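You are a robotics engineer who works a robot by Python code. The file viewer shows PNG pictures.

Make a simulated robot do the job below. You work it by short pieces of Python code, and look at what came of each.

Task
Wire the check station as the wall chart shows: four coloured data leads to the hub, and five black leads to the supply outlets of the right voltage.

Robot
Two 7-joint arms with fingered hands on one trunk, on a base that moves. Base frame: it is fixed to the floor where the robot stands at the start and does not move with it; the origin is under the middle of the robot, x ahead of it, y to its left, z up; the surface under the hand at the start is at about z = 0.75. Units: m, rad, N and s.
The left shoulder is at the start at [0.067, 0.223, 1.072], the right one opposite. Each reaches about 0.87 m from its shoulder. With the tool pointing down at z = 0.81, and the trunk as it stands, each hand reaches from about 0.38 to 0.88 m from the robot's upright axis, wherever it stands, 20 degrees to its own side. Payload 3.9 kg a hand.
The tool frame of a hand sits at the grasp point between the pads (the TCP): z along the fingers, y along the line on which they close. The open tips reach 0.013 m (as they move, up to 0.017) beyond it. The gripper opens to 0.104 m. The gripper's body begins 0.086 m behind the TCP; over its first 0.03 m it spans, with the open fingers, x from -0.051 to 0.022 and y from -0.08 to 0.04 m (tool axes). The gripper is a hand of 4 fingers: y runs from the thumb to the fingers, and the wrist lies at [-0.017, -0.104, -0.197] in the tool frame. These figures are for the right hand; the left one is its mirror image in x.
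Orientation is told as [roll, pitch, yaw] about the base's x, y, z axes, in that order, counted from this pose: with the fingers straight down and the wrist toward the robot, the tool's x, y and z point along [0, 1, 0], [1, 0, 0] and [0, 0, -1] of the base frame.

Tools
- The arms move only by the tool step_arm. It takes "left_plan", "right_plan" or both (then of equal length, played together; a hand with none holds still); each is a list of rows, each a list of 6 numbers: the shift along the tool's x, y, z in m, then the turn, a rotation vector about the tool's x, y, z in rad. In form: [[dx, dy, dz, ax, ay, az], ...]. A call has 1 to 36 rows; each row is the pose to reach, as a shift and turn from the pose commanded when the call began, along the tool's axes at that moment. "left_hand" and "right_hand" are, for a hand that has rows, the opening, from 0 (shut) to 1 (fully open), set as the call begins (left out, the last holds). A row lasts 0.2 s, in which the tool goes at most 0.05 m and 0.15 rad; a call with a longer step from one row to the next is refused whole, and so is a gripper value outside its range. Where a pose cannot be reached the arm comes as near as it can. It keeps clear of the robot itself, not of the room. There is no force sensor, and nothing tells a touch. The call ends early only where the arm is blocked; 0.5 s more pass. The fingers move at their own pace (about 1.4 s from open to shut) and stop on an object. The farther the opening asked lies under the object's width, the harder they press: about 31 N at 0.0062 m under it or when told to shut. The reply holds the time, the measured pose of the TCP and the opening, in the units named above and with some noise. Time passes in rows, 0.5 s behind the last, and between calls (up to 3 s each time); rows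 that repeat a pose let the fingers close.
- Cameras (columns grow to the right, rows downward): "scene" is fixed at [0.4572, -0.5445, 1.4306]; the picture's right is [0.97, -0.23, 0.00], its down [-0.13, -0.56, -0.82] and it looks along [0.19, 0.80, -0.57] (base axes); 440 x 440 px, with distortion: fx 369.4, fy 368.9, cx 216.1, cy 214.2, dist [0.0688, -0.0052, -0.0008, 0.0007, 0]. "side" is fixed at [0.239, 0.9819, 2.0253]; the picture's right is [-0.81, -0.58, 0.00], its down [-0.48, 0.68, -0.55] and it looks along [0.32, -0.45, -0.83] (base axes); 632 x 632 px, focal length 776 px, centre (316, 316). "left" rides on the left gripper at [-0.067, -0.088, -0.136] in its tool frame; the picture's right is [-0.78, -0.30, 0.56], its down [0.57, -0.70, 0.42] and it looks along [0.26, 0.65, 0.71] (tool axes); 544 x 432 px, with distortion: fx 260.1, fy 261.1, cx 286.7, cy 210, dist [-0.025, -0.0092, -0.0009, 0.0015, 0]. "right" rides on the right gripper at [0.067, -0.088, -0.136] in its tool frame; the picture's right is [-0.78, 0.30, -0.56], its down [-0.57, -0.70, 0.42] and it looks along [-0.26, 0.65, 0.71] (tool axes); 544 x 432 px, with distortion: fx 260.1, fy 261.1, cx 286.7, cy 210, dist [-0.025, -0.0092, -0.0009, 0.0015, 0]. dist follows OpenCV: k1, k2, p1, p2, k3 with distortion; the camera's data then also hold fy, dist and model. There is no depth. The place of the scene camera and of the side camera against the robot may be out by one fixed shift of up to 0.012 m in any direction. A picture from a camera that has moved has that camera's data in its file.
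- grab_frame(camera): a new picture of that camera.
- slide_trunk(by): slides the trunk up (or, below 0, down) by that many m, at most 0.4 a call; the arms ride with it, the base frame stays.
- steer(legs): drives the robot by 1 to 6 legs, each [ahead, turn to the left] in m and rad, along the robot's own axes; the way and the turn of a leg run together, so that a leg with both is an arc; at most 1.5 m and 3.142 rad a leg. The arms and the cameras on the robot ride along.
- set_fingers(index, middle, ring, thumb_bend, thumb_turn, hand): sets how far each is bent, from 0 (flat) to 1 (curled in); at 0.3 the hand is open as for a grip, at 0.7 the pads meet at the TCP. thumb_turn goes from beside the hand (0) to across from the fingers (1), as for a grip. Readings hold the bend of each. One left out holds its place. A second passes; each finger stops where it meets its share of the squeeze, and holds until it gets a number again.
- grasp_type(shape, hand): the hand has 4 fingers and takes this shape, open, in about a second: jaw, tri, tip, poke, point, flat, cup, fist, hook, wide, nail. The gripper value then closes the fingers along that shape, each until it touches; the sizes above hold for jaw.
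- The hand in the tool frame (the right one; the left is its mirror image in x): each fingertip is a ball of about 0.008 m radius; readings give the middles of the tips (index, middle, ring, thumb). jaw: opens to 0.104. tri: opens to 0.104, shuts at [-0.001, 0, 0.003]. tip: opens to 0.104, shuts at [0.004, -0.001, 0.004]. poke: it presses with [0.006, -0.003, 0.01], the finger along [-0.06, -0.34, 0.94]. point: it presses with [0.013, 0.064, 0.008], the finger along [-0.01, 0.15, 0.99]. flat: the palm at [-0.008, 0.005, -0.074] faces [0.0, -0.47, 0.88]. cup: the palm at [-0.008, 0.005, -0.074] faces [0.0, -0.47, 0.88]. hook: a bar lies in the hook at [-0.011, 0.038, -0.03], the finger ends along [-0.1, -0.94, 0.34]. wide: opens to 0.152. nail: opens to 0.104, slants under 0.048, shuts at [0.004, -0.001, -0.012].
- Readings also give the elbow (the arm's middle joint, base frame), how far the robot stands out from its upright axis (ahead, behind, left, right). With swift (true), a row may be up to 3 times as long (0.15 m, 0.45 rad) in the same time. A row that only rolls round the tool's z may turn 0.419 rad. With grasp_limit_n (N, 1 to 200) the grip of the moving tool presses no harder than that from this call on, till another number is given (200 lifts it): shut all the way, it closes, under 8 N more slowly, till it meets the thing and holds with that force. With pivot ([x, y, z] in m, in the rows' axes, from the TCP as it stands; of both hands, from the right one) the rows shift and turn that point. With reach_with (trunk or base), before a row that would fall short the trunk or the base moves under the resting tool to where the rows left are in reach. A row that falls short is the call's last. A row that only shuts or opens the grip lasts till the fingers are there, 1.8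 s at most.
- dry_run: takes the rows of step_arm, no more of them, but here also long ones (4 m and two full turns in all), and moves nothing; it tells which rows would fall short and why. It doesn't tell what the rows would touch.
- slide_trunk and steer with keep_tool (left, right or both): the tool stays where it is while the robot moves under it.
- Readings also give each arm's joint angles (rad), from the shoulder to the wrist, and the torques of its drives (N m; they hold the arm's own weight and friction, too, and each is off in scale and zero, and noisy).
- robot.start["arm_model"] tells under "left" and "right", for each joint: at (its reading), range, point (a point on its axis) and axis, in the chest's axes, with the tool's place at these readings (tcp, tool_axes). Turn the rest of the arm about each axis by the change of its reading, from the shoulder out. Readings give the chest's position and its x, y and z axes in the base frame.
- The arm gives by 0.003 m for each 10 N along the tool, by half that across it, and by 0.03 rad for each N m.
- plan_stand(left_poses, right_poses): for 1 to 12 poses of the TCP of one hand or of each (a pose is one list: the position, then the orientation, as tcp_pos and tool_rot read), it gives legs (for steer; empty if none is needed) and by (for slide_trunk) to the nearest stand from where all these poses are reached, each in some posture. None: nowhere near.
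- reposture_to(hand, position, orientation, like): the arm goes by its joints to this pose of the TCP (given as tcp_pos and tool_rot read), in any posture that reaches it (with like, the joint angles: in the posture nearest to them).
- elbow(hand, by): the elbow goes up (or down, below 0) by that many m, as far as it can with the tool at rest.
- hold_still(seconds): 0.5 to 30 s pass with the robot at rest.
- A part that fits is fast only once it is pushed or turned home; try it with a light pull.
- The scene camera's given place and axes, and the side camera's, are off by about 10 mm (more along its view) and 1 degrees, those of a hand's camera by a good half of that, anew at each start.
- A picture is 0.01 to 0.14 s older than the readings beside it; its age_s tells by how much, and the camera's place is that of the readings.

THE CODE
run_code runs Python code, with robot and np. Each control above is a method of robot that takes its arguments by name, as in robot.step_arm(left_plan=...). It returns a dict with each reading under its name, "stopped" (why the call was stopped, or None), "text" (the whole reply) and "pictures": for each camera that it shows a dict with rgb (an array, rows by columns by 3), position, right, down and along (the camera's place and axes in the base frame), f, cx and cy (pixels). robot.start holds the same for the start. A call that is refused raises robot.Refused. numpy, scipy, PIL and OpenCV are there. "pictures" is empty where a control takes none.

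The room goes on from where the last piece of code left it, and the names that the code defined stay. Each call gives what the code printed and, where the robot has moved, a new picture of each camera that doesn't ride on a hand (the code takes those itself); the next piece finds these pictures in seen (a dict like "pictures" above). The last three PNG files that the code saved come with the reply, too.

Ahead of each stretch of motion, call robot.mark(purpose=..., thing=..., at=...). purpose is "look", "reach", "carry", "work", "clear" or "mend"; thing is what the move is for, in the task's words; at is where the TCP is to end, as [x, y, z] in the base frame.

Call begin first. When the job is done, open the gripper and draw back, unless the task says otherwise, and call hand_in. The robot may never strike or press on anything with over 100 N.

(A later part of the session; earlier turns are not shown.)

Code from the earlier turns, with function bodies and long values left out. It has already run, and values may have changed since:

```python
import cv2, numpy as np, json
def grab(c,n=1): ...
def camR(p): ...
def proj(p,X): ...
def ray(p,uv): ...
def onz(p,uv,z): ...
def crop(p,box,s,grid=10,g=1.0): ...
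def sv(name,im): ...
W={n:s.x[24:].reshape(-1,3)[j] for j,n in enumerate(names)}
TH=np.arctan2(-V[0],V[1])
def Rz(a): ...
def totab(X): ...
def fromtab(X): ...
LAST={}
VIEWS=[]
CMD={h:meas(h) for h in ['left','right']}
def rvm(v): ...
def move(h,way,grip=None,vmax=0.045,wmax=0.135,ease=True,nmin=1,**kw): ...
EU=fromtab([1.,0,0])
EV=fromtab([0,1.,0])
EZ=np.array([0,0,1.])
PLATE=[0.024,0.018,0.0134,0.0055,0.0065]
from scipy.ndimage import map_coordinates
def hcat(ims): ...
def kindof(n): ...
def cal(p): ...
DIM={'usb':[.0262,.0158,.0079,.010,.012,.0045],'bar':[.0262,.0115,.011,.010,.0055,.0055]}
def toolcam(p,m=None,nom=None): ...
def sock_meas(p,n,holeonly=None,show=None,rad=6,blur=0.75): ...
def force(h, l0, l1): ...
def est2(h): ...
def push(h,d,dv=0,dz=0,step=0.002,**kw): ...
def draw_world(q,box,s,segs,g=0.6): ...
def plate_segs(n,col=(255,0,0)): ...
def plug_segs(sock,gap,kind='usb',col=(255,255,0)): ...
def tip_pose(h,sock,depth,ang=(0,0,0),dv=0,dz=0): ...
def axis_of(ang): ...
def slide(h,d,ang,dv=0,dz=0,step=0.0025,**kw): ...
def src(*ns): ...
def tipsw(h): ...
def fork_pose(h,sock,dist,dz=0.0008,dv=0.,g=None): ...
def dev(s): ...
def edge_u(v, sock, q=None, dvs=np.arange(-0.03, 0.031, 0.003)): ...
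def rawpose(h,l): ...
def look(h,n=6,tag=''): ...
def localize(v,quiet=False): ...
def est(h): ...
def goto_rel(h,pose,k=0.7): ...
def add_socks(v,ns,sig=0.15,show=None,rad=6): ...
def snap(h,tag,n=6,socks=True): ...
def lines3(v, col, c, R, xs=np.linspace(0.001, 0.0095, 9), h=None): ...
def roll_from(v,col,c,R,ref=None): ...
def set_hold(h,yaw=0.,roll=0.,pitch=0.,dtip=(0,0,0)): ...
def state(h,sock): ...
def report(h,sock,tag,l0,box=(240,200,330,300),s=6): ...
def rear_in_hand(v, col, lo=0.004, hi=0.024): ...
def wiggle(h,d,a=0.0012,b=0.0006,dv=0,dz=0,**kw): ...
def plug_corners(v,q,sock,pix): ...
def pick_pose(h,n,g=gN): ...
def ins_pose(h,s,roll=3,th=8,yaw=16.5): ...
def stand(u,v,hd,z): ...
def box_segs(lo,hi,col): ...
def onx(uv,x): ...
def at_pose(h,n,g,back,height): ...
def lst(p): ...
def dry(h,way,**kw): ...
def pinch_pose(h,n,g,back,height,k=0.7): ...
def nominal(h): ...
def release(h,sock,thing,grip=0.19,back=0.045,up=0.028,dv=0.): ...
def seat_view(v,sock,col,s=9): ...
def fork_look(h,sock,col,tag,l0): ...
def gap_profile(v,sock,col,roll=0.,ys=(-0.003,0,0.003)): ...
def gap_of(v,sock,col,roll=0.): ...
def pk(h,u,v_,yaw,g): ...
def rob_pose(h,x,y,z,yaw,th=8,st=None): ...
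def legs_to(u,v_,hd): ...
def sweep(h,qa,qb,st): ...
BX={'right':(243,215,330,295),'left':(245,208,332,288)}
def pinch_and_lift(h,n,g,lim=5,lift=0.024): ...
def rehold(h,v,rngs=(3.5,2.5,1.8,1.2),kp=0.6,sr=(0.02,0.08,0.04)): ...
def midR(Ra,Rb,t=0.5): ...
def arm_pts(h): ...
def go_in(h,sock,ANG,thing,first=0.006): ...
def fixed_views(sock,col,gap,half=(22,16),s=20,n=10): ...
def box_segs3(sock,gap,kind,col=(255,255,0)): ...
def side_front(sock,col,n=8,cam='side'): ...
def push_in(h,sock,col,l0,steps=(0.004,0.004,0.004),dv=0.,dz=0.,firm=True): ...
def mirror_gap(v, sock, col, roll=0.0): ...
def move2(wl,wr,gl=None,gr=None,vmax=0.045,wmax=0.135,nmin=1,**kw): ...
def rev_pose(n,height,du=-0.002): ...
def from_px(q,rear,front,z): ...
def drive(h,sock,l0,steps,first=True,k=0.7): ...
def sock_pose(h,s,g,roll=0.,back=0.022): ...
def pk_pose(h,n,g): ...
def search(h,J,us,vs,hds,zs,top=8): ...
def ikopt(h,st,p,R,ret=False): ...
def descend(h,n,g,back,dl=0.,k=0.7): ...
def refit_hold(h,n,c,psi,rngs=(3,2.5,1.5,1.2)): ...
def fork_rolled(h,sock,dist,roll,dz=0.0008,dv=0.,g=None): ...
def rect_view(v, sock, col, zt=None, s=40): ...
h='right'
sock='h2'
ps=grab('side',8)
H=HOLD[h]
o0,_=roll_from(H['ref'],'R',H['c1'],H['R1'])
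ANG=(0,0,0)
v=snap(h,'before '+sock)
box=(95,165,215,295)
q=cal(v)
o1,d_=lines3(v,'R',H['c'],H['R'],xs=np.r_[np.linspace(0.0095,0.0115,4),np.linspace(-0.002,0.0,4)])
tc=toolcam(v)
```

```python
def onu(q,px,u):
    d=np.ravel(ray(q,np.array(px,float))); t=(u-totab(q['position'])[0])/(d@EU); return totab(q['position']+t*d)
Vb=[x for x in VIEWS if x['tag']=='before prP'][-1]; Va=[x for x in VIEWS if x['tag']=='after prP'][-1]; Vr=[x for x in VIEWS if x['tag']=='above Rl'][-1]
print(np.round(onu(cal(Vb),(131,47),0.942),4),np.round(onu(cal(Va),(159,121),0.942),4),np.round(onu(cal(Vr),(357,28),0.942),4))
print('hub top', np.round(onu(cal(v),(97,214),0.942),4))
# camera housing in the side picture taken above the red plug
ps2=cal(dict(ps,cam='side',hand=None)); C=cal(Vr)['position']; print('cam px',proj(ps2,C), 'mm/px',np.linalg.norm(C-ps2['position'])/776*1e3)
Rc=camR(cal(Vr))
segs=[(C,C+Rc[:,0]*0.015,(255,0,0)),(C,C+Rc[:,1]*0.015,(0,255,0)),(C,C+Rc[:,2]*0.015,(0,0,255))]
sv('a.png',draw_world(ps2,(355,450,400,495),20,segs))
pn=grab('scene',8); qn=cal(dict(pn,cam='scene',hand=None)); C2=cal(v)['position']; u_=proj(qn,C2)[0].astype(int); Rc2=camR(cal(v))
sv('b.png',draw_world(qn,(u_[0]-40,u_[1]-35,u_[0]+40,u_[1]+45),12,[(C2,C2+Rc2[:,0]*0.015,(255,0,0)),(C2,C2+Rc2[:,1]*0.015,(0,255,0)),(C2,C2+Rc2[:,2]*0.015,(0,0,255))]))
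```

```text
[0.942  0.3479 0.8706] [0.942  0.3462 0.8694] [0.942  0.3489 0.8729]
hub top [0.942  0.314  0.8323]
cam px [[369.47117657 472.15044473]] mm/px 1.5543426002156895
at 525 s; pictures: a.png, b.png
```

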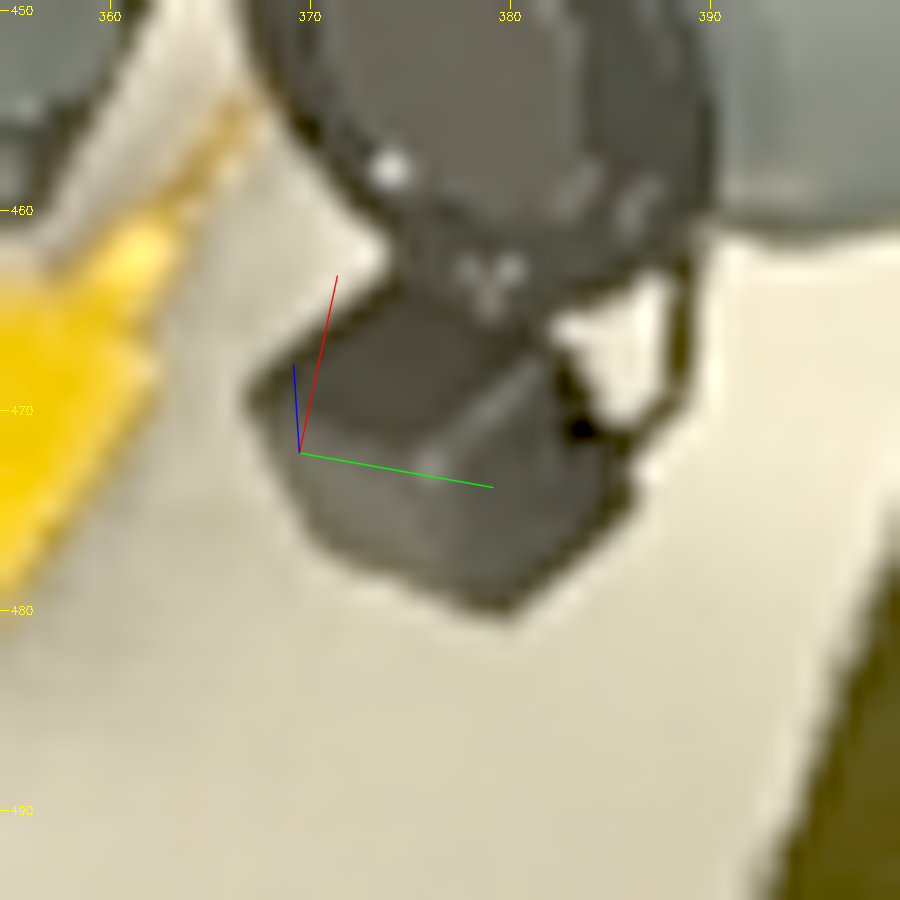

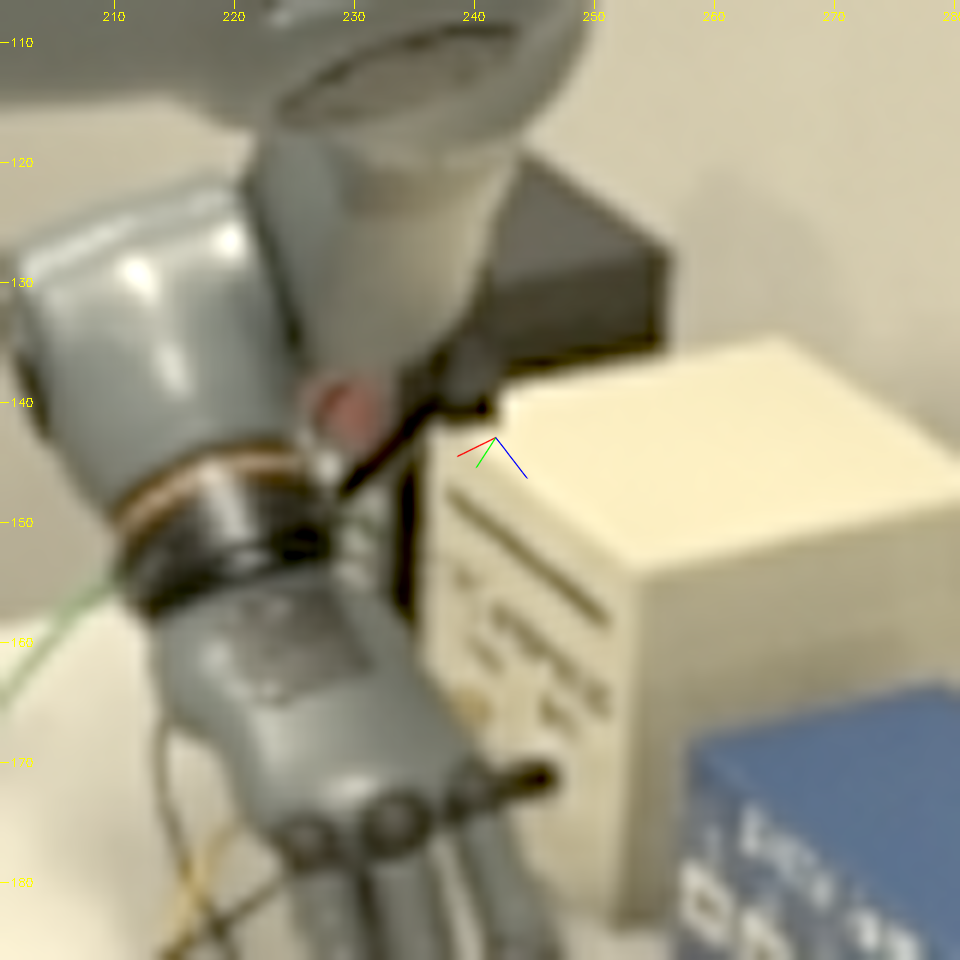

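```python
H['roll']=8; _=rehold(h,v); e=state(h,sock)
thing="red lead's plug into hub socket 2"
move(h,[goto_rel(h,tip_pose(h,sock,-0.004,ANG),0.6)],vmax=0.02)
v=snap(h,'at '+sock,4,socks=False); im=rehold(h,v); e=state(h,sock); l0=LAST; arm_pts(h)
sv('a.png',cv2.resize(v['rgb'],None,fx=2,fy=2,interpolation=cv2.INTER_CUBIC)); sv('b.png',hcat([crop(v,BX[h],6,10,0.6),im]))
```

```text
before h2 shift mm [ 0.35  1.66 -0.08] rot deg [-0.1  1.4 -1.8] dim [-0.  0.] [(50, 0.05)] tip moved [ 0.25  0.61 -0.88]
   in hand: pinch moved [ 0.17  1.46 -0.19] tip turned [ 0.   -0.21  0.23] fit rpy [ 8.4  1.1 -1.5]
   tip depth -61.4 lat 0.20 up 0.49 rpy [0.9 0.7 0.6]
right rows 5 t 526.7 tab [0.9012 0.2637 0.7849] err mm [-2.   1.4 -0.7] rot err [-0.004  0.003  0.01 ] w 0.0104 margin 0.2 chest z 1.1589
   loc at h2 0 socks; off command mm [-1.2  1.2 -1. ] mrad [-3.  3.  9.] px 
at h2 shift mm [-0.01 -0.26  0.03] rot deg [-0.  -1.4 -0.3] dim [0. 0.] [(6, 0.11)] tip moved [ 0.06 -0.42  0.84]
   in hand: pinch moved [ 0.32  1.3  -0.17] tip turned [ 0.   -0.76  0.87] fit rpy [ 8.  -2.4 -0.7]
   tip depth -4.3 lat 1.18 up 0.80 rpy [-0.1 -1.1 -0.4]
   elbow, wrist [[0.741, 0.186, 1.138], [0.877, 0.426, 0.935], [0.877, 0.381, 0.903]] [1.319, 0.827, -1.883, 0.941, -1.672, 1.808, -0.255]
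at 527 s; pictures: scene, side, a.png, b.png
```

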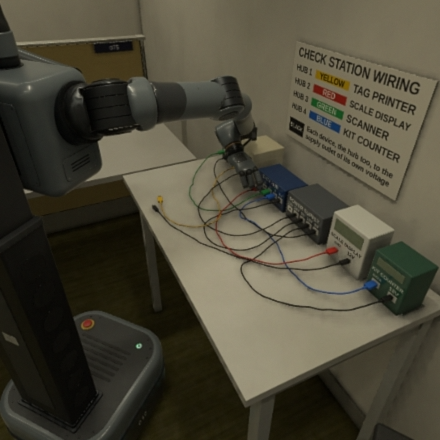

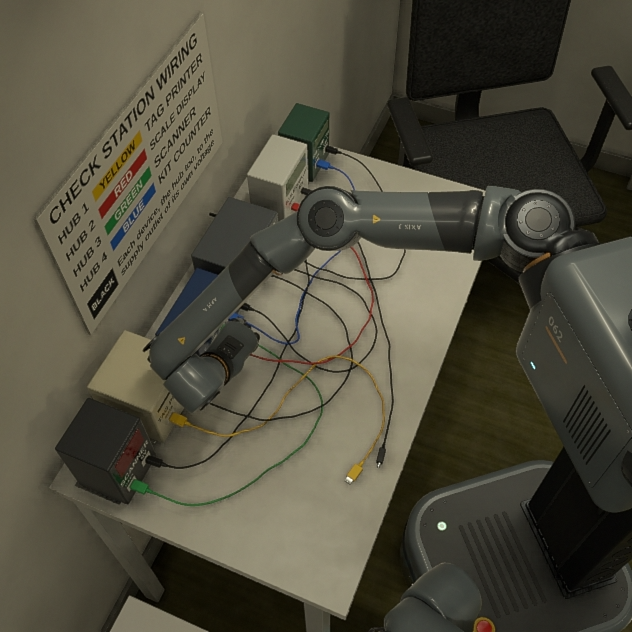

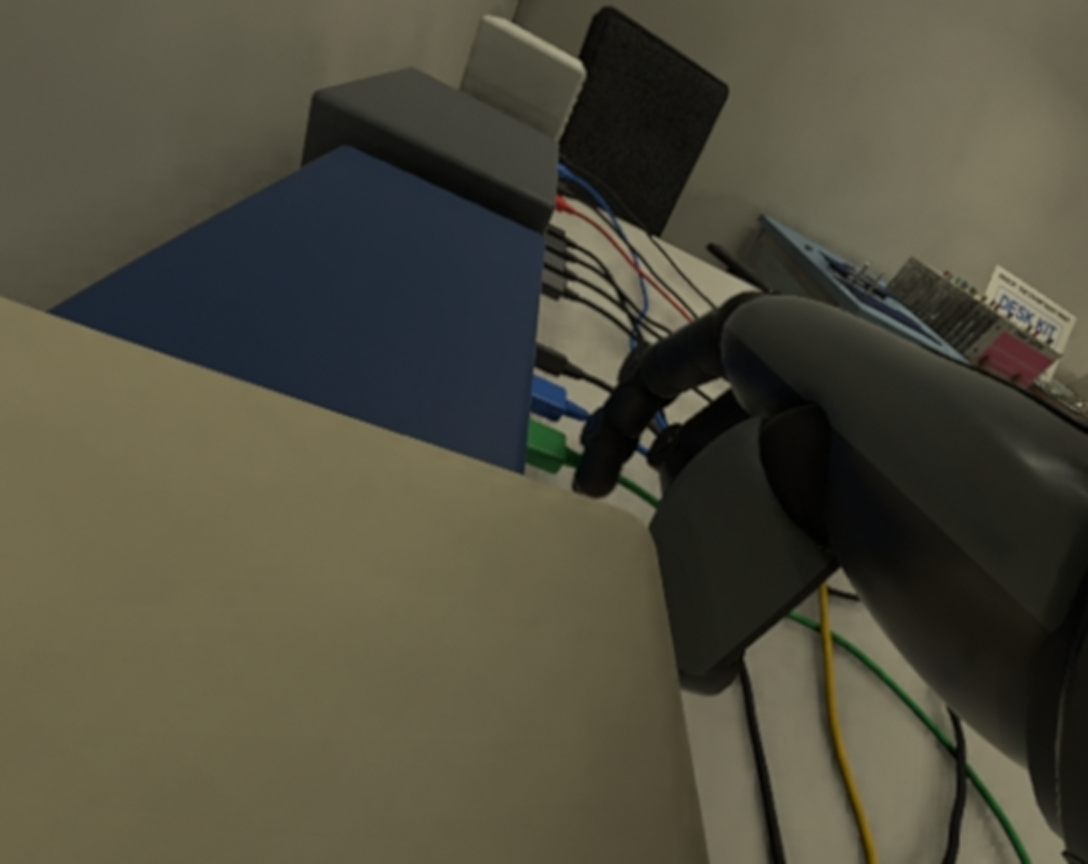

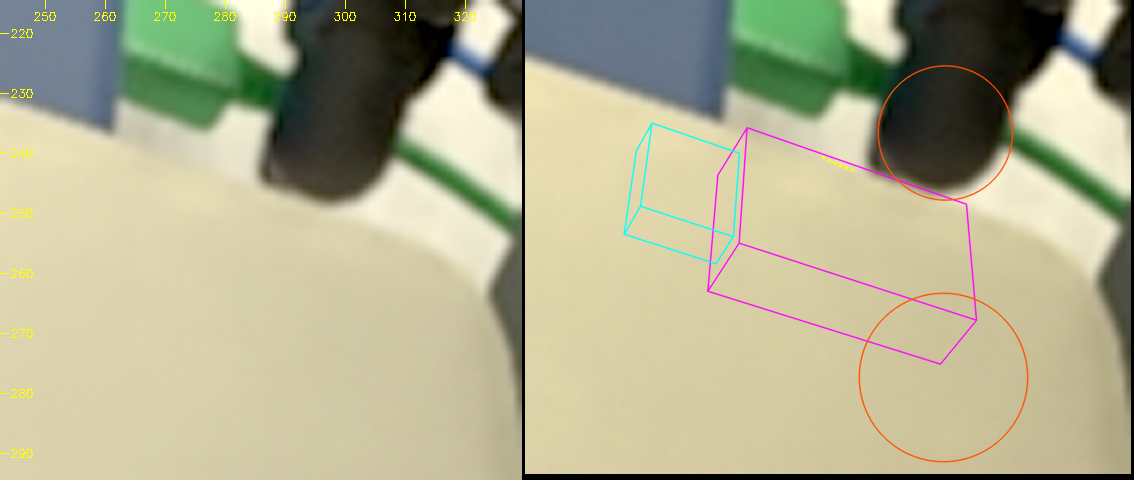

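```python
vat=v; H['views'].pop(); vb=H['views'][-1]; set_hold(h,roll=8); _=rehold(h,vb); _=rehold(h,vb); e=state(h,sock)
# green plug as a landmark in both pictures
def fit_seated(v,s_,col,occs=(),x0=None,free=True):
    q=cal(v); dm=DIM[kindof(col)]
    def model(x,i):
        R=Rz(TH)@rvm(x[3:6]); return W[s_]+fromtab(x[:3])-R[:,0]*(dm[0]/2+0.001),R,[dm[0]+0.0003,dm[1]+0.0003]+dm[2:]
    return q,model
Q=[cal(vb),cal(vat)]
sv('a.png',hcat([draw_world(Q[0],(180,175,225,220),16,plug_segs('h3',0.001,'usb')),draw_world(Q[1],(250,200,295,245),16,plug_segs('h3',0.001,'usb'))]))
pn=grab('scene',10); qn=cal(dict(pn,cam='scene',hand=None)); u_=proj(qn,W['h2']-EU*0.02)[0].astype(int); bx=(u_[0]-25,u_[1]-20,u_[0]+25,u_[1]+20)
sv('b.png',hcat([crop(qn,bx,16,10,0.6),draw_world(qn,bx,16,plate_segs('h2')+box_segs3('h2',0.0143,'usb')+box_segs3('h3',0.001,'usb'))]))
```

```text
before h2 shift mm [ 0.34  1.63 -0.09] rot deg [-0.1  1.4 -1.8] dim [-0. -0.] [(50, 0.05)] tip moved [ 0.25  0.61 -0.89]
   in hand: pinch moved [ 0.18  1.46 -0.19] tip turned [ 0.   -0.2   0.23] fit rpy [ 7.9  1.1 -1.4]
before h2 shift mm [ 0.06 -0.05  0.01] rot deg [-0.1  1.8 -1.6] dim [ 0. -0.] [(50, 0.05)] tip moved [-0.07 -0.94 -1.03]
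   in hand: pinch moved [ 0.21  1.48 -0.19] tip turned [ 0.   -0.22  0.25] fit rpy [ 7.9  1.1 -1.5]
   tip depth -4.4 lat 1.81 up 0.07 rpy [-0.1  0.1  0.4]
at 527 s; pictures: a.png, b.png
```

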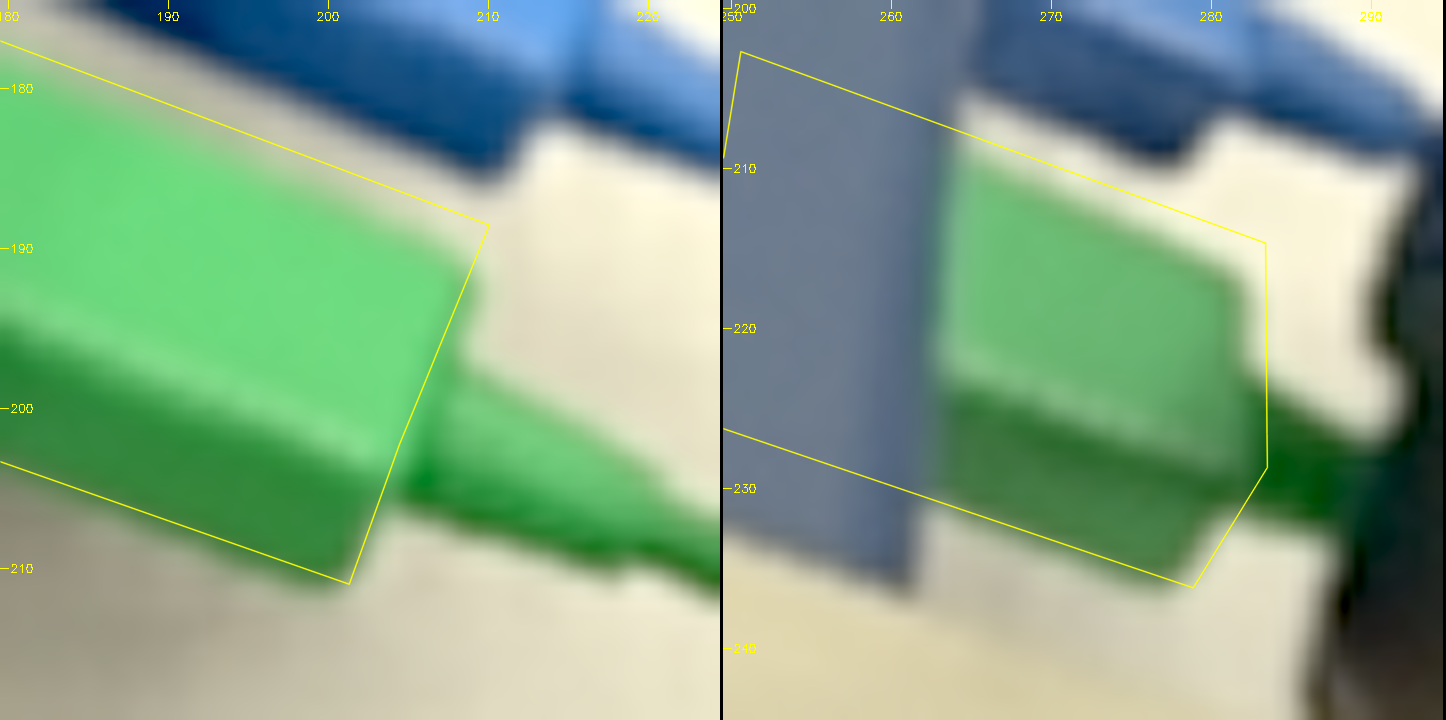

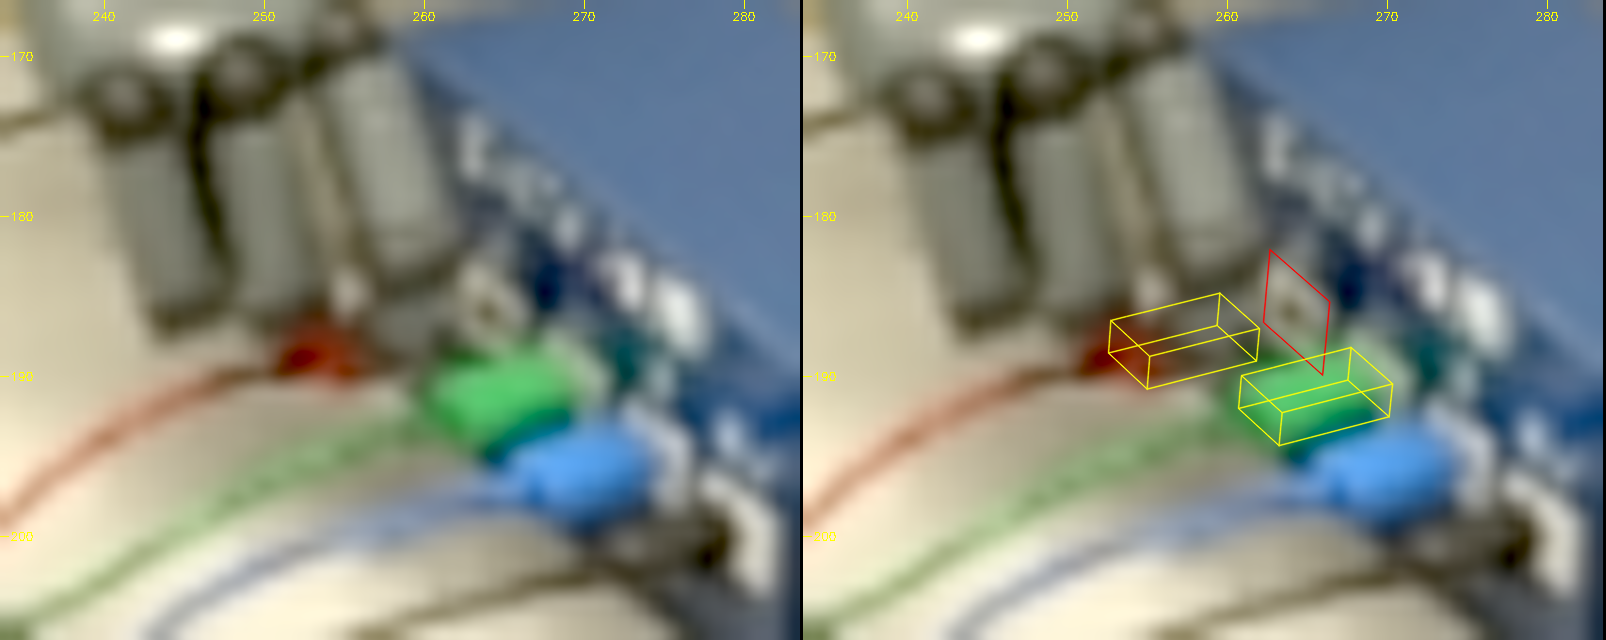

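```python
robot.mark(purpose='work',thing=thing,at=lst(CMD[h][0]+EU*0.016))
p0,Ra=CMD[h]; a=p0+EU*0.0035-0.8*(EV*e[1]+EZ*e[2])
move(h,[(a,Ra),(a+EU*0.0065,Ra)],vmax=0.0025,ease=False)
v1,im1=report(h,sock,'in '+sock,l0,box=BX[h]); print(np.round((tipsw(h)-totab(W[sock]))*1e3,1).tolist())
def scene_crop(s_,gap,col='R',half=(25,20),s=16,nb=None):
    pn=grab('scene',10); qn=cal(dict(pn,cam='scene',hand=None)); u_=proj(qn,W[s_]-EU*0.02)[0].astype(int); bx=(u_[0]-half[0],u_[1]-half[1],u_[0]+half[0],u_[1]+half[1])
    return hcat([crop(qn,bx,s,10,0.6),draw_world(qn,bx,s,plate_segs(s_)+box_segs3(s_,gap,kindof(col)))])
sv('a.png',draw_world(cal(v1),(255,195,335,265),10,plug_segs('h3',0.001,'usb'))); sv('b.png',scene_crop(sock,0.006))
```

```text
right rows 5 t 528.2 tab [0.911  0.2627 0.785 ] err mm [-2.1  1.9 -0.6] rot err [-0.004  0.004  0.004] w 0.0099 margin 0.2 chest z 1.1589
   loc in h2 0 socks; off command mm [-2.4  1.9 -1.4] mrad [-3.  5.  3.] px 
   F [-3.2 -0.2 -0.1] tips tool [[7.1, 10.9, -11.7], [-0.6, -16.4, -13.4]]
   tip depth 4.4 lat 0.77 up -0.42 rpy [-0.1  0.2  0. ]
[[-27.1, -11.2, 9.7], [-29.1, 16.0, 1.9]]
at 528 s; pictures: scene, side, a.png, b.png
```

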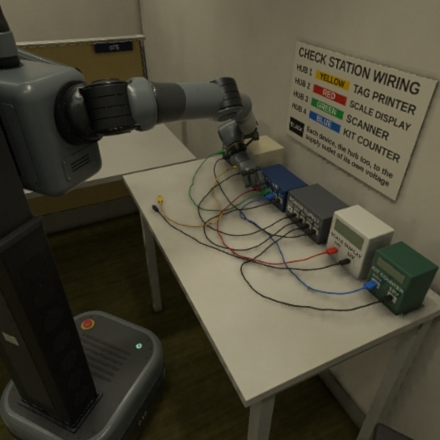

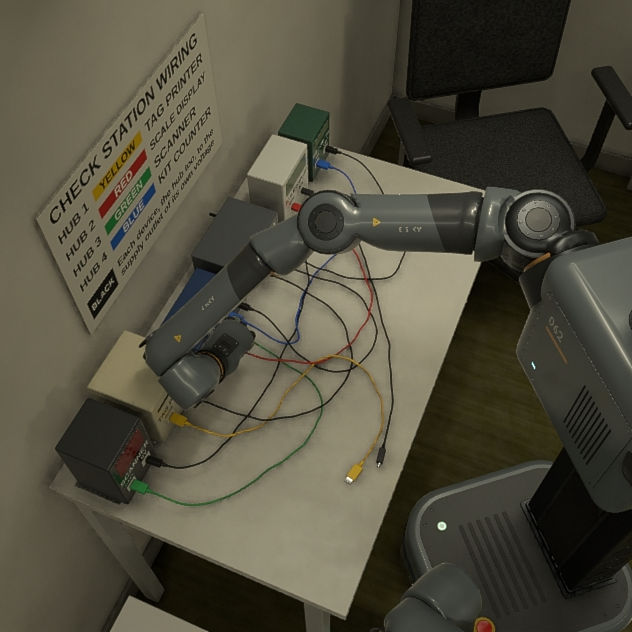

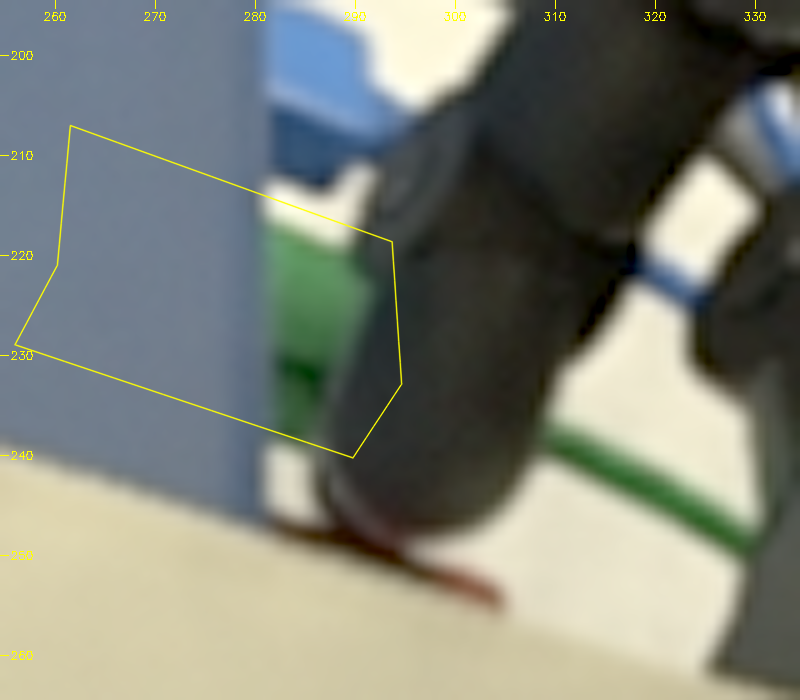

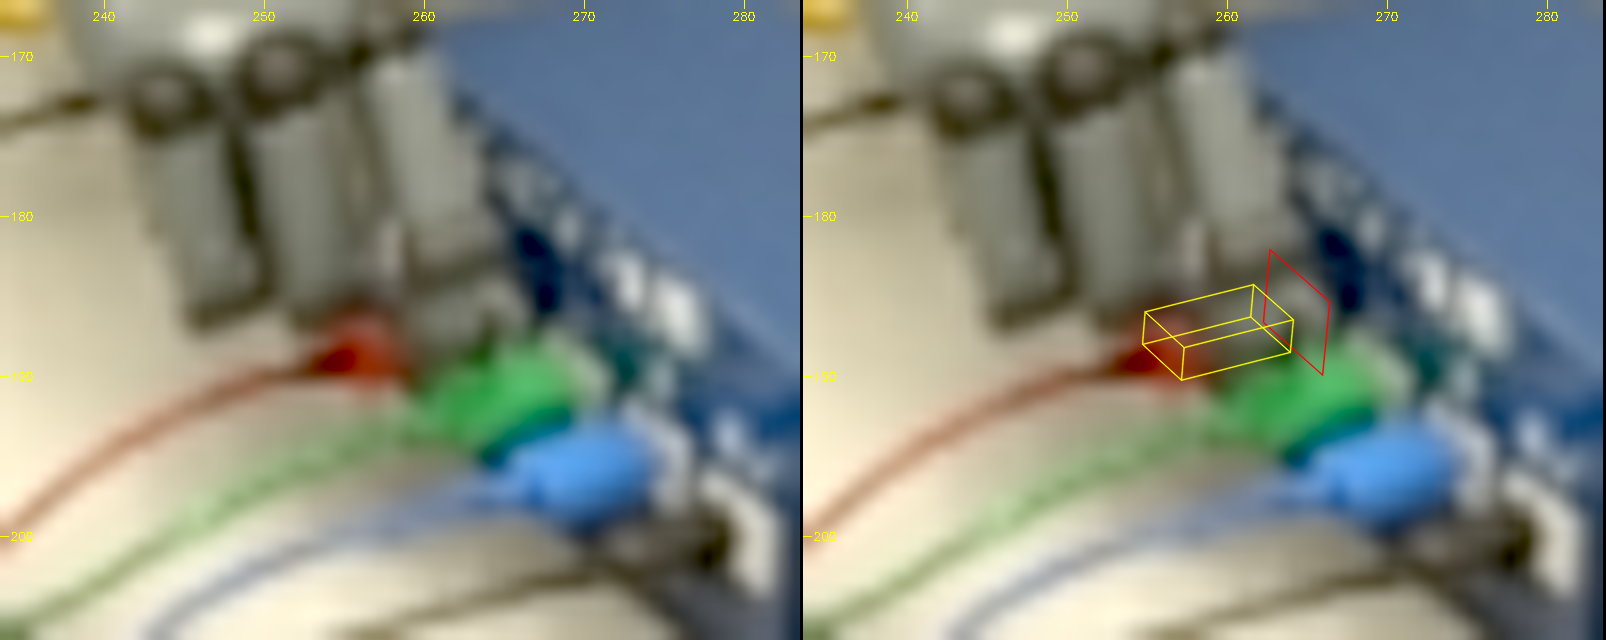

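```python
bx=(275,230,320,270); v1b=snap(h,'in '+sock,10,socks=False); state(h,sock)
sv('a.png',hcat([crop(vb,bx,16,5,0.6),crop(v1b,bx,16,5,0.6)]))
ps=grab('side',10); qs=cal(dict(ps,cam='side',hand=None)); u_=proj(qs,W[sock]-EU*0.02)[0].astype(int); bx2=(u_[0]-20,u_[1]-25,u_[0]+50,u_[1]+25)
sv('b.png',draw_world(qs,bx2,14,plate_segs(sock)+box_segs3(sock,0.006,'usb')))
```

```text
loc in h2 0 socks; off command mm [-2.4  1.9 -1.4] mrad [-3.  5.  3.] px 
   tip depth 4.4 lat 0.77 up -0.42 rpy [-0.1  0.2  0. ]
at 528 s; pictures: a.png, b.png
```

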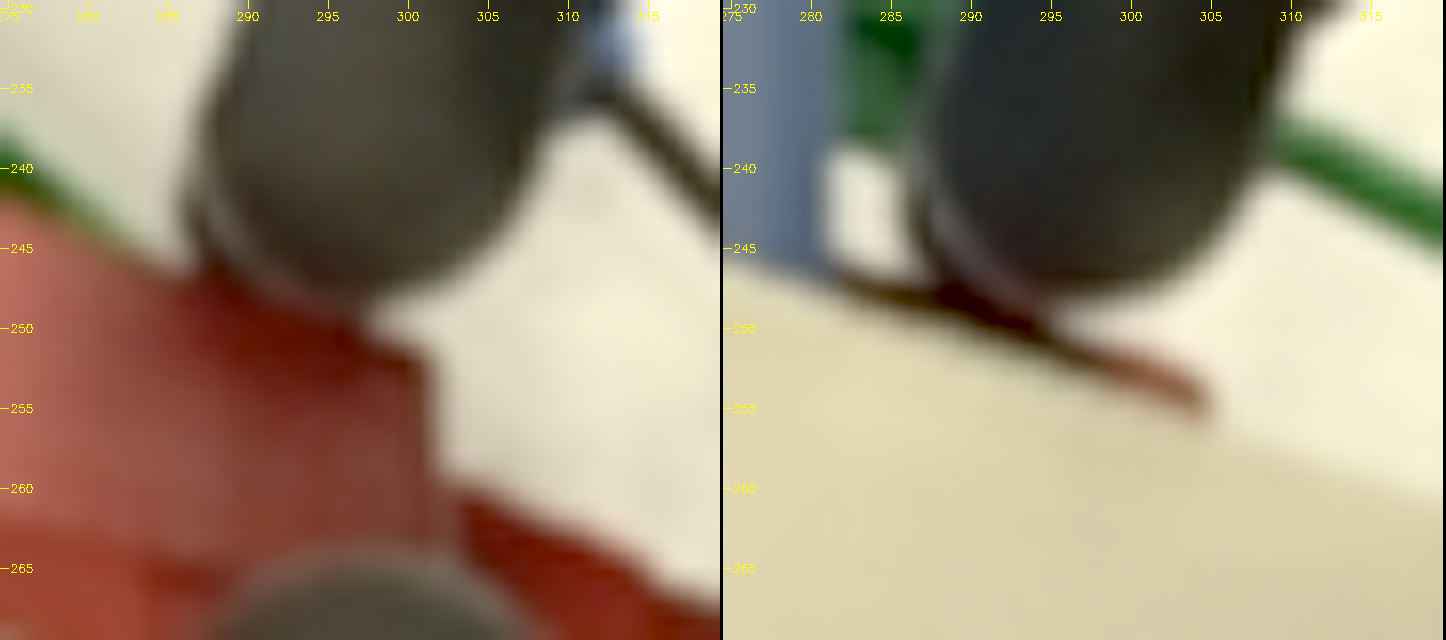

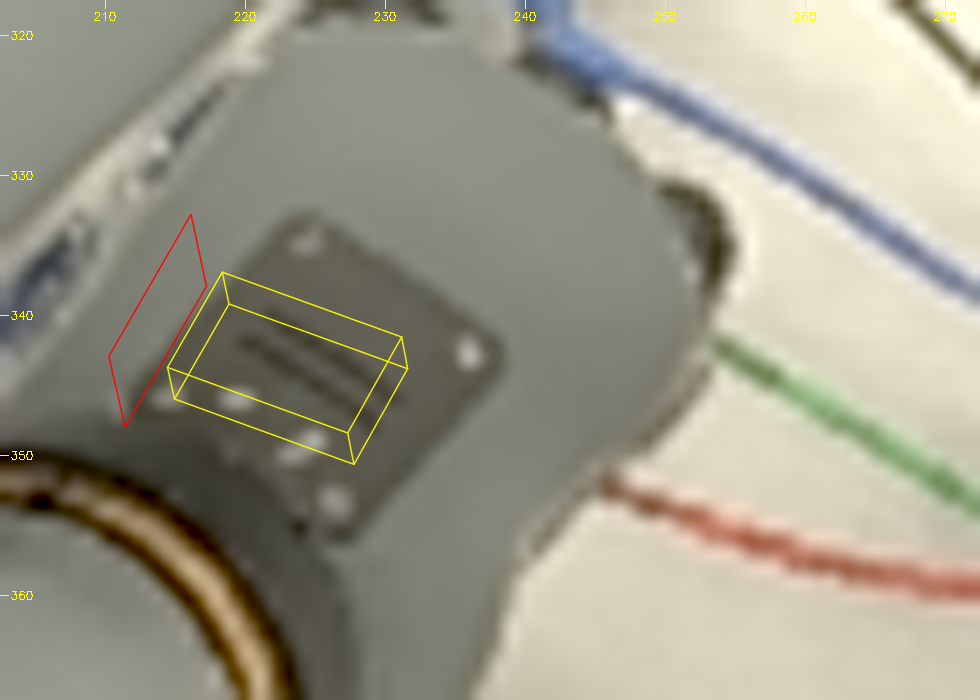

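```python
def rearpx(v,px,s_): return np.round((totab(onz(cal(v),np.array(px,float),W[s_][2]+0.004)[0])-totab(W[s_]))*1e3,1)
print('rear corner now',rearpx(v1b,(305,253.5),sock),'before',rearpx(vb,(301.5,251.3),sock))
push(h,0.003,dv=-0.0003,dz=0.0003,step=0.0016,grip=0,grasp_limit_n=30)
v2=snap(h,'in '+sock,8,socks=False); print('   F',force(h,l0,LAST),'tips tool',np.round(v2['tips'][[0,3]]*1e3,1).tolist()); e=state(h,sock)
bx=(275,230,325,270); sv('a.png',hcat([crop(v1b,bx,16,5,0.6),crop(v2,bx,16,5,0.6)])); sv('b.png',scene_crop(sock,0.005))
```

```text
rear corner now [-34.5  -5.5   4. ] before [-98.3  -8.7   4. ]
right rows 2 t 528.8 tab [0.9122 0.2616 0.7849] err mm [-4.  1. -1.] rot err [-0.003  0.005  0.003] w 0.0085 margin 0.2 chest z 1.1589
   loc in h2 0 socks; off command mm [-4.6  1.9 -1.2] mrad [-3.  6.  3.] px 
   F [-6.8 -0.5  1. ] tips tool [[7.1, 10.9, -11.7], [-1.0, -16.1, -13.7]]
   tip depth 5.2 lat 0.49 up 0.10 rpy [-0.1  0.2  0. ]
at 529 s; pictures: scene, side, a.png, b.png
```

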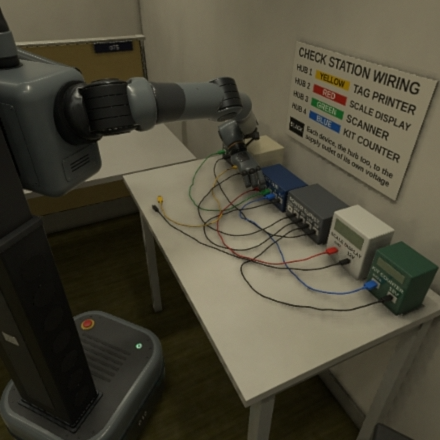

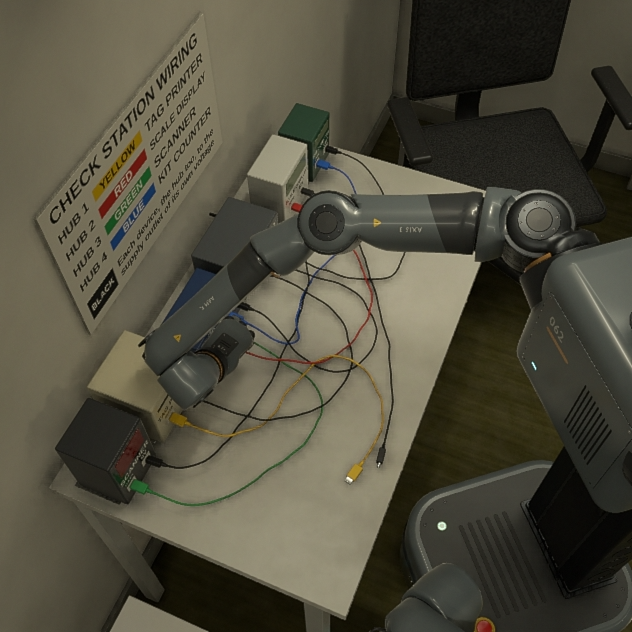

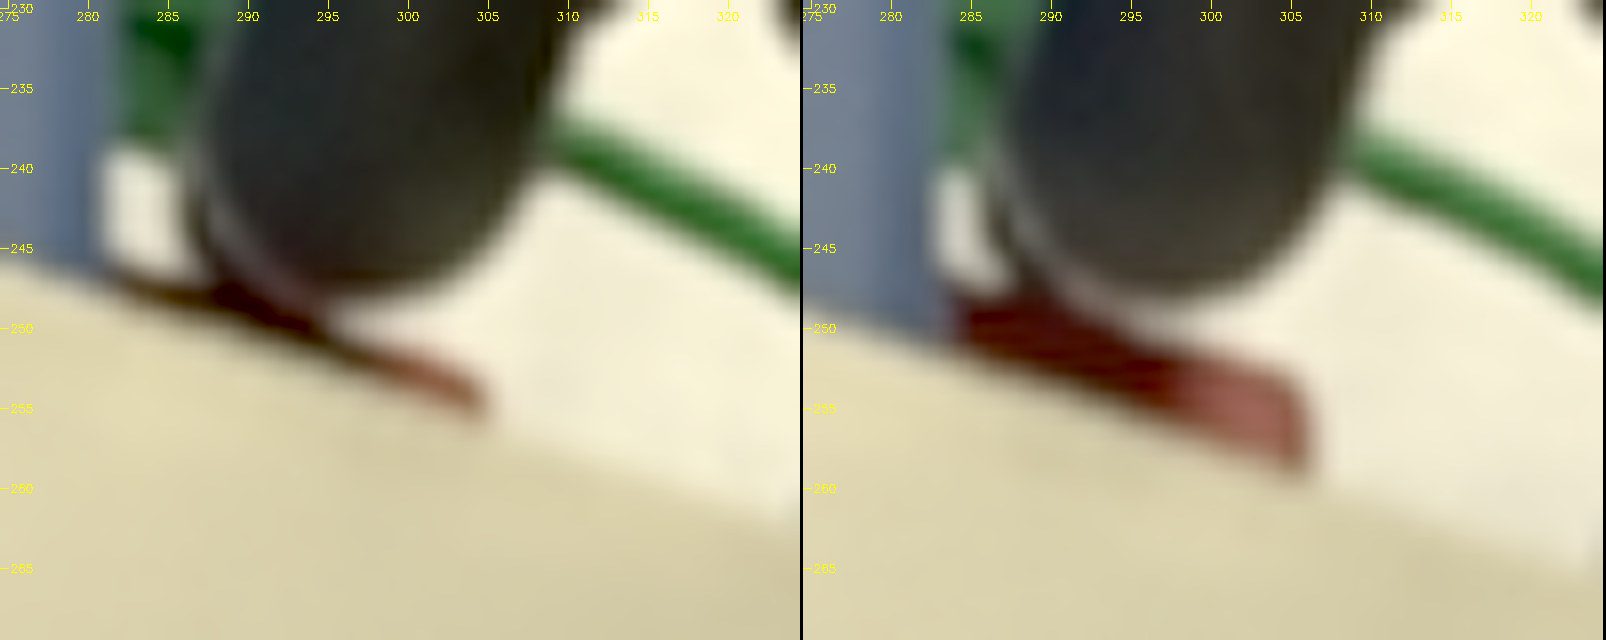

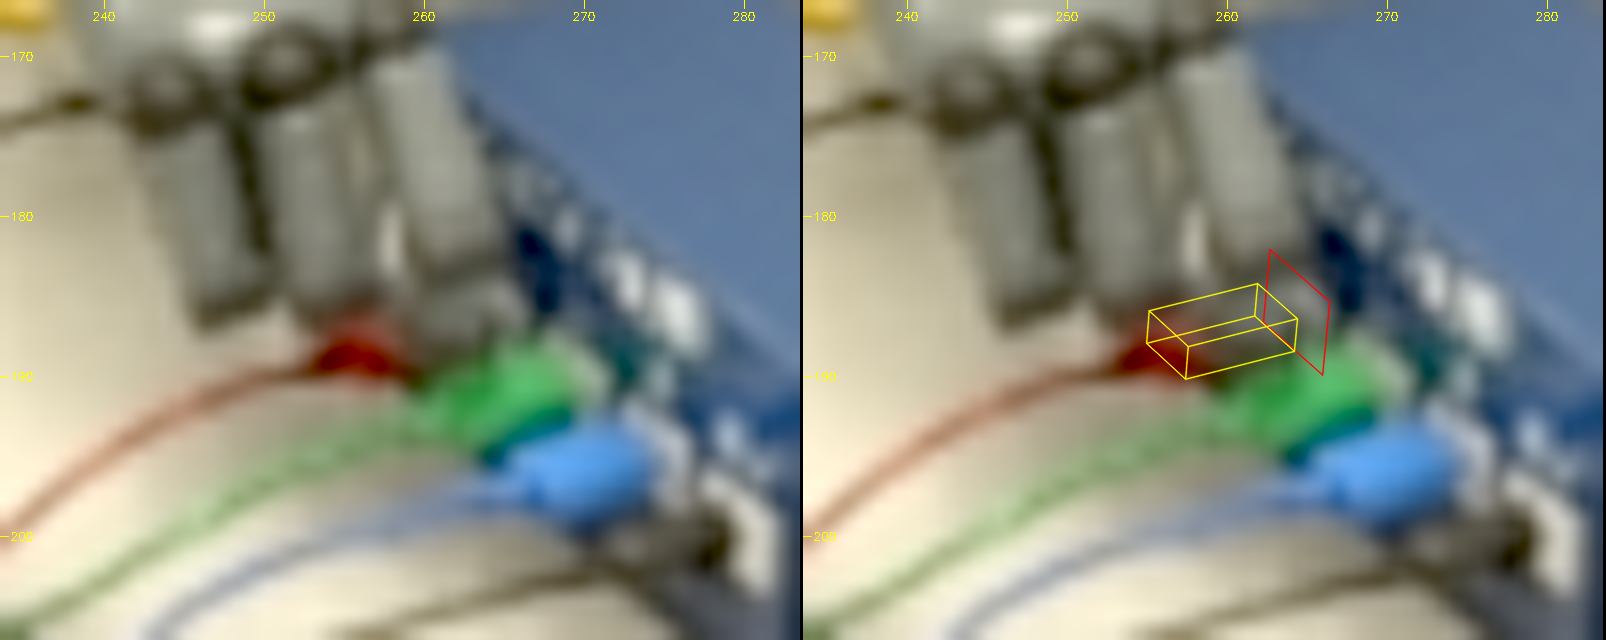

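```python
def edge_s(v,s_,us,y0=-0.008,z=0.004,rg=0.006,col='R',sg=1):
    q=cal(v); L=v['flt'].mean(2); out=[]
    for u in us:
        ys=y0+np.arange(-rg,rg,0.00005); X=W[s_]+EU*u+EZ*z+EV*ys[:,None]; e_=EV*0.0004
        G=v['flt'][...,1]; g=sg*(map_coordinates(G,proj(q,X-e_).T[::-1],order=3)-map_coordinates(G,proj(q,X+e_).T[::-1],order=3))
        out.append((round(u*1e3,1),round(ys[g.argmax()]*1e3,2),round(g.max())))
    return out
print(edge_s(v2,sock,[-0.0205,-0.021,-0.0215,-0.022,-0.030,-0.031,-0.032,-0.033,-0.0335],y0=-0.006,rg=0.0035))
print(edge_s(v1b,sock,[-0.0195,-0.0205,-0.021,-0.0215,-0.022,-0.030,-0.031,-0.032,-0.033],y0=-0.006,rg=0.0035))
print(edge_s(vb,sock,[-0.073,-0.074,-0.075,-0.084,-0.085,-0.086,-0.0965,-0.097,-0.0975],y0=-0.009,rg=0.0035))
print('green low edge', edge_s(v2,'h3',[-0.0235,-0.024,-0.0245],y0=0.008,z=-0.004,rg=0.003,sg=-1), edge_s(vb,'h3',[-0.022,-0.0235,-0.025],y0=0.008,z=-0.004,rg=0.003,sg=-1))
def hub_edge(v,vs,z=0.8335):
    q=cal(v); out=[]
    for vv in vs:
        us=np.arange(0.934,0.948,0.00005); X=np.array([fromtab([u,vv,z]) for u in us]); G=v['flt'][...,0]; e_=EU*0.0003
        g=map_coordinates(G,proj(q,X-e_).T[::-1],order=3)-map_coordinates(G,proj(q,X+e_).T[::-1],order=3); out.append((vv,round(us[g.argmax()],4),round(g.max())))
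    return out
print(hub_edge(v2,[0.22,0.24,0.26,0.285,0.29,0.295]));print(hub_edge(v1b,[0.22,0.24,0.26,0.285,0.29,0.295]));print(hub_edge(vat,[0.22,0.24,0.26,0.285,0.29,0.295]))
print(PLATE); print('rear',rearpx(v2,(306,254),sock))
sv('a.png',draw_world(cal(v2),(255,195,335,275),11,plug_segs('h3',0.001,'usb')+box_segs3('h2',0.008,'usb')))
```

```text
[(-20.5, np.float64(-6.4), 21), (-21.0, np.float64(-6.6), 11), (-21.5, np.float64(-9.4), 8), (-22.0, np.float64(-9.0), 8), (-30.0, np.float64(-6.85), 34), (-31.0, np.float64(-7.05), 34), (-32.0, np.float64(-6.95), 34), (-33.0, np.float64(-7.05), 36), (-33.5, np.float64(-7.15), 34)]
[(-19.5, np.float64(-5.9), 37), (-20.5, np.float64(-5.9), 22), (-21.0, np.float64(-5.85), 14), (-21.5, np.float64(-5.95), 9), (-22.0, np.float64(-8.75), 8), (-30.0, np.float64(-5.9), 34), (-31.0, np.float64(-6.1), 35), (-32.0, np.float64(-6.05), 31), (-33.0, np.float64(-5.95), 33)]
[(-73.0, np.float64(-8.05), 27), (-74.0, np.float64(-8.15), 20), (-75.0, np.float64(-7.95), 13), (-84.0, np.float64(-9.0), 19), (-85.0, np.float64(-8.75), 22), (-86.0, np.float64(-8.4), 19), (-96.5, np.float64(-8.5), 23), (-97.0, np.float64(-8.55), 25), (-97.5, np.float64(-8.6), 25)]
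green low edge [(-23.5, np.float64(9.0), 6), (-24.0, np.float64(6.4), 4), (-24.5, np.float64(6.35), 4)] [(-22.0, np.float64(9.15), 10), (-23.5, np.float64(9.4), 11), (-25.0, np.float64(9.3), 13)]
[(0.22, np.float64(0.9421), 33), (0.24, np.float64(0.942), 38), (0.26, np.float64(0.9385), 39), (0.285, np.float64(0.942), 6), (0.29, np.float64(0.9368), 1), (0.295, np.float64(0.9399), 3)]
[(0.22, np.float64(0.9422), 35), (0.24, np.float64(0.942), 40), (0.26, np.float64(0.9383), 47), (0.285, np.float64(0.9421), 12), (0.29, np.float64(0.9384), 1), (0.295, np.float64(0.9392), 10)]
[(0.22, np.float64(0.9418), 39), (0.24, np.float64(0.9419), 36), (0.26, np.float64(0.9342), 44), (0.285, np.float64(0.9419), 14), (0.29, np.float64(0.9418), 16), (0.295, np.float64(0.9403), 2)]
[0.024, 0.018, 0.0134, 0.0055, 0.0065]
rear [-34.8  -6.2   4. ]
at 529 s; pictures: a.png
```

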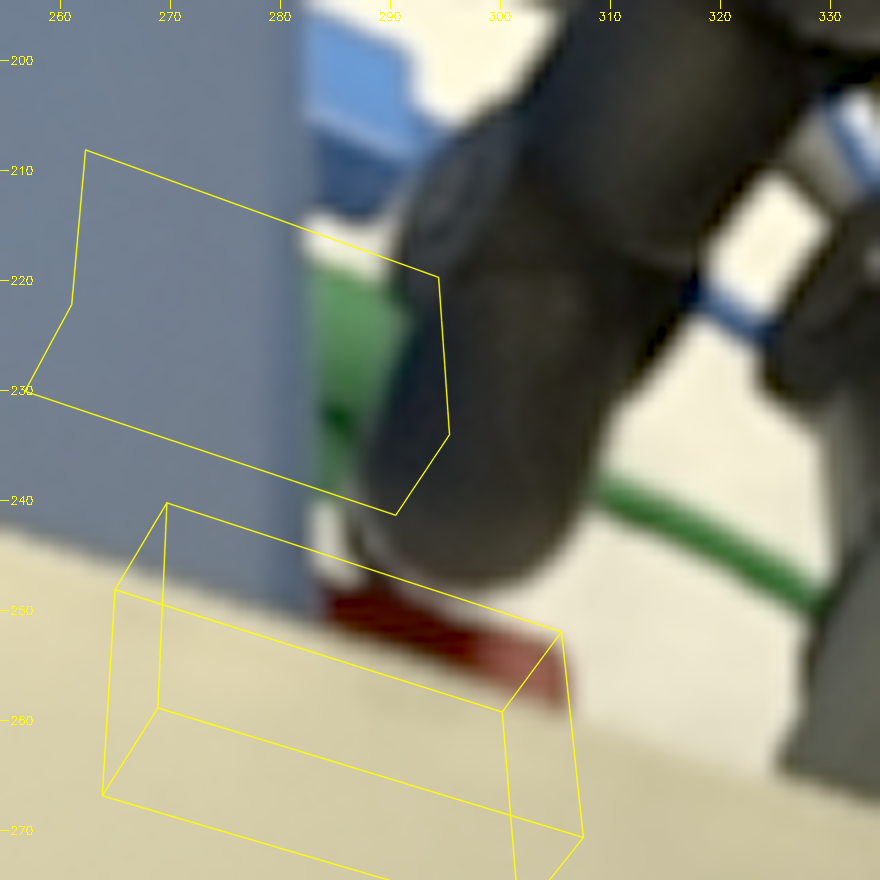

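```python
robot.mark(purpose='mend',thing="red lead's plug, caught at the mouth of hub socket 2",at=lst(CMD[h][0]-EU*0.033))
push(h,-0.033,step=0.012)
v=snap(h,'back '+sock,10,socks=False); print('tips tool',np.round(v['tips'][[0,3]]*1e3,1).tolist()); vbk=v
c_,R_=H['c'].copy(),H['R'].copy(); im=rehold(h,v,rngs=(5,3.5,2.5,1.8,1.2)); roll_from(v,'R',H['c'],H['R'],o0); e=state(h,sock)
sv('a.png',hcat([crop(vb,(240,225,320,285),10,10,0.6),crop(v,(240,225,320,285),10,10,0.6)])); sv('b.png',hcat([im,draw_world(cal(v),(210,185,290,250),8,plug_segs('h3',0.001,'usb'))])); sv('c.png',scene_crop(sock,0.035,s=16))
```

```text
right rows 3 t 529.8 tab [0.8829 0.2608 0.7847] err mm [-0.3  0.3 -1.2] rot err [-0.     0.002  0.001] w 0.0083 margin 0.19 chest z 1.1597
   loc back h2 0 socks; off command mm [-1.5  1.4 -1.2] mrad [-0.  2.  1.] px 
tips tool [[7.1, 10.9, -11.7], [0.2, -15.5, -13.2]]
back h2 shift mm [-2.35  1.47 -0.01] rot deg [-0.3  2.5 -4. ] dim [-0.1  0.4] [(59, 0.09)] tip moved [-2.6  -0.79 -1.43]
   in hand: pinch moved [-2.38  2.78 -0.36] tip turned [ 0.   -0.73  0.81] fit rpy [ 7.7  2.  -3.9]
   edges mm [-7.6   9.03 14.42] slopes deg [-2.   5.  11.3] scatter [0.08 0.08 0.65] top 16.64 side 5.39 total 22.03 | thumb side up by [-0.4 17.1 -6.3]
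   tip depth -27.3 lat 0.74 up 0.57 rpy [ 0.  -1.1 -0.8]
at 530 s; pictures: scene, side, a.png, b.png, c.png
```

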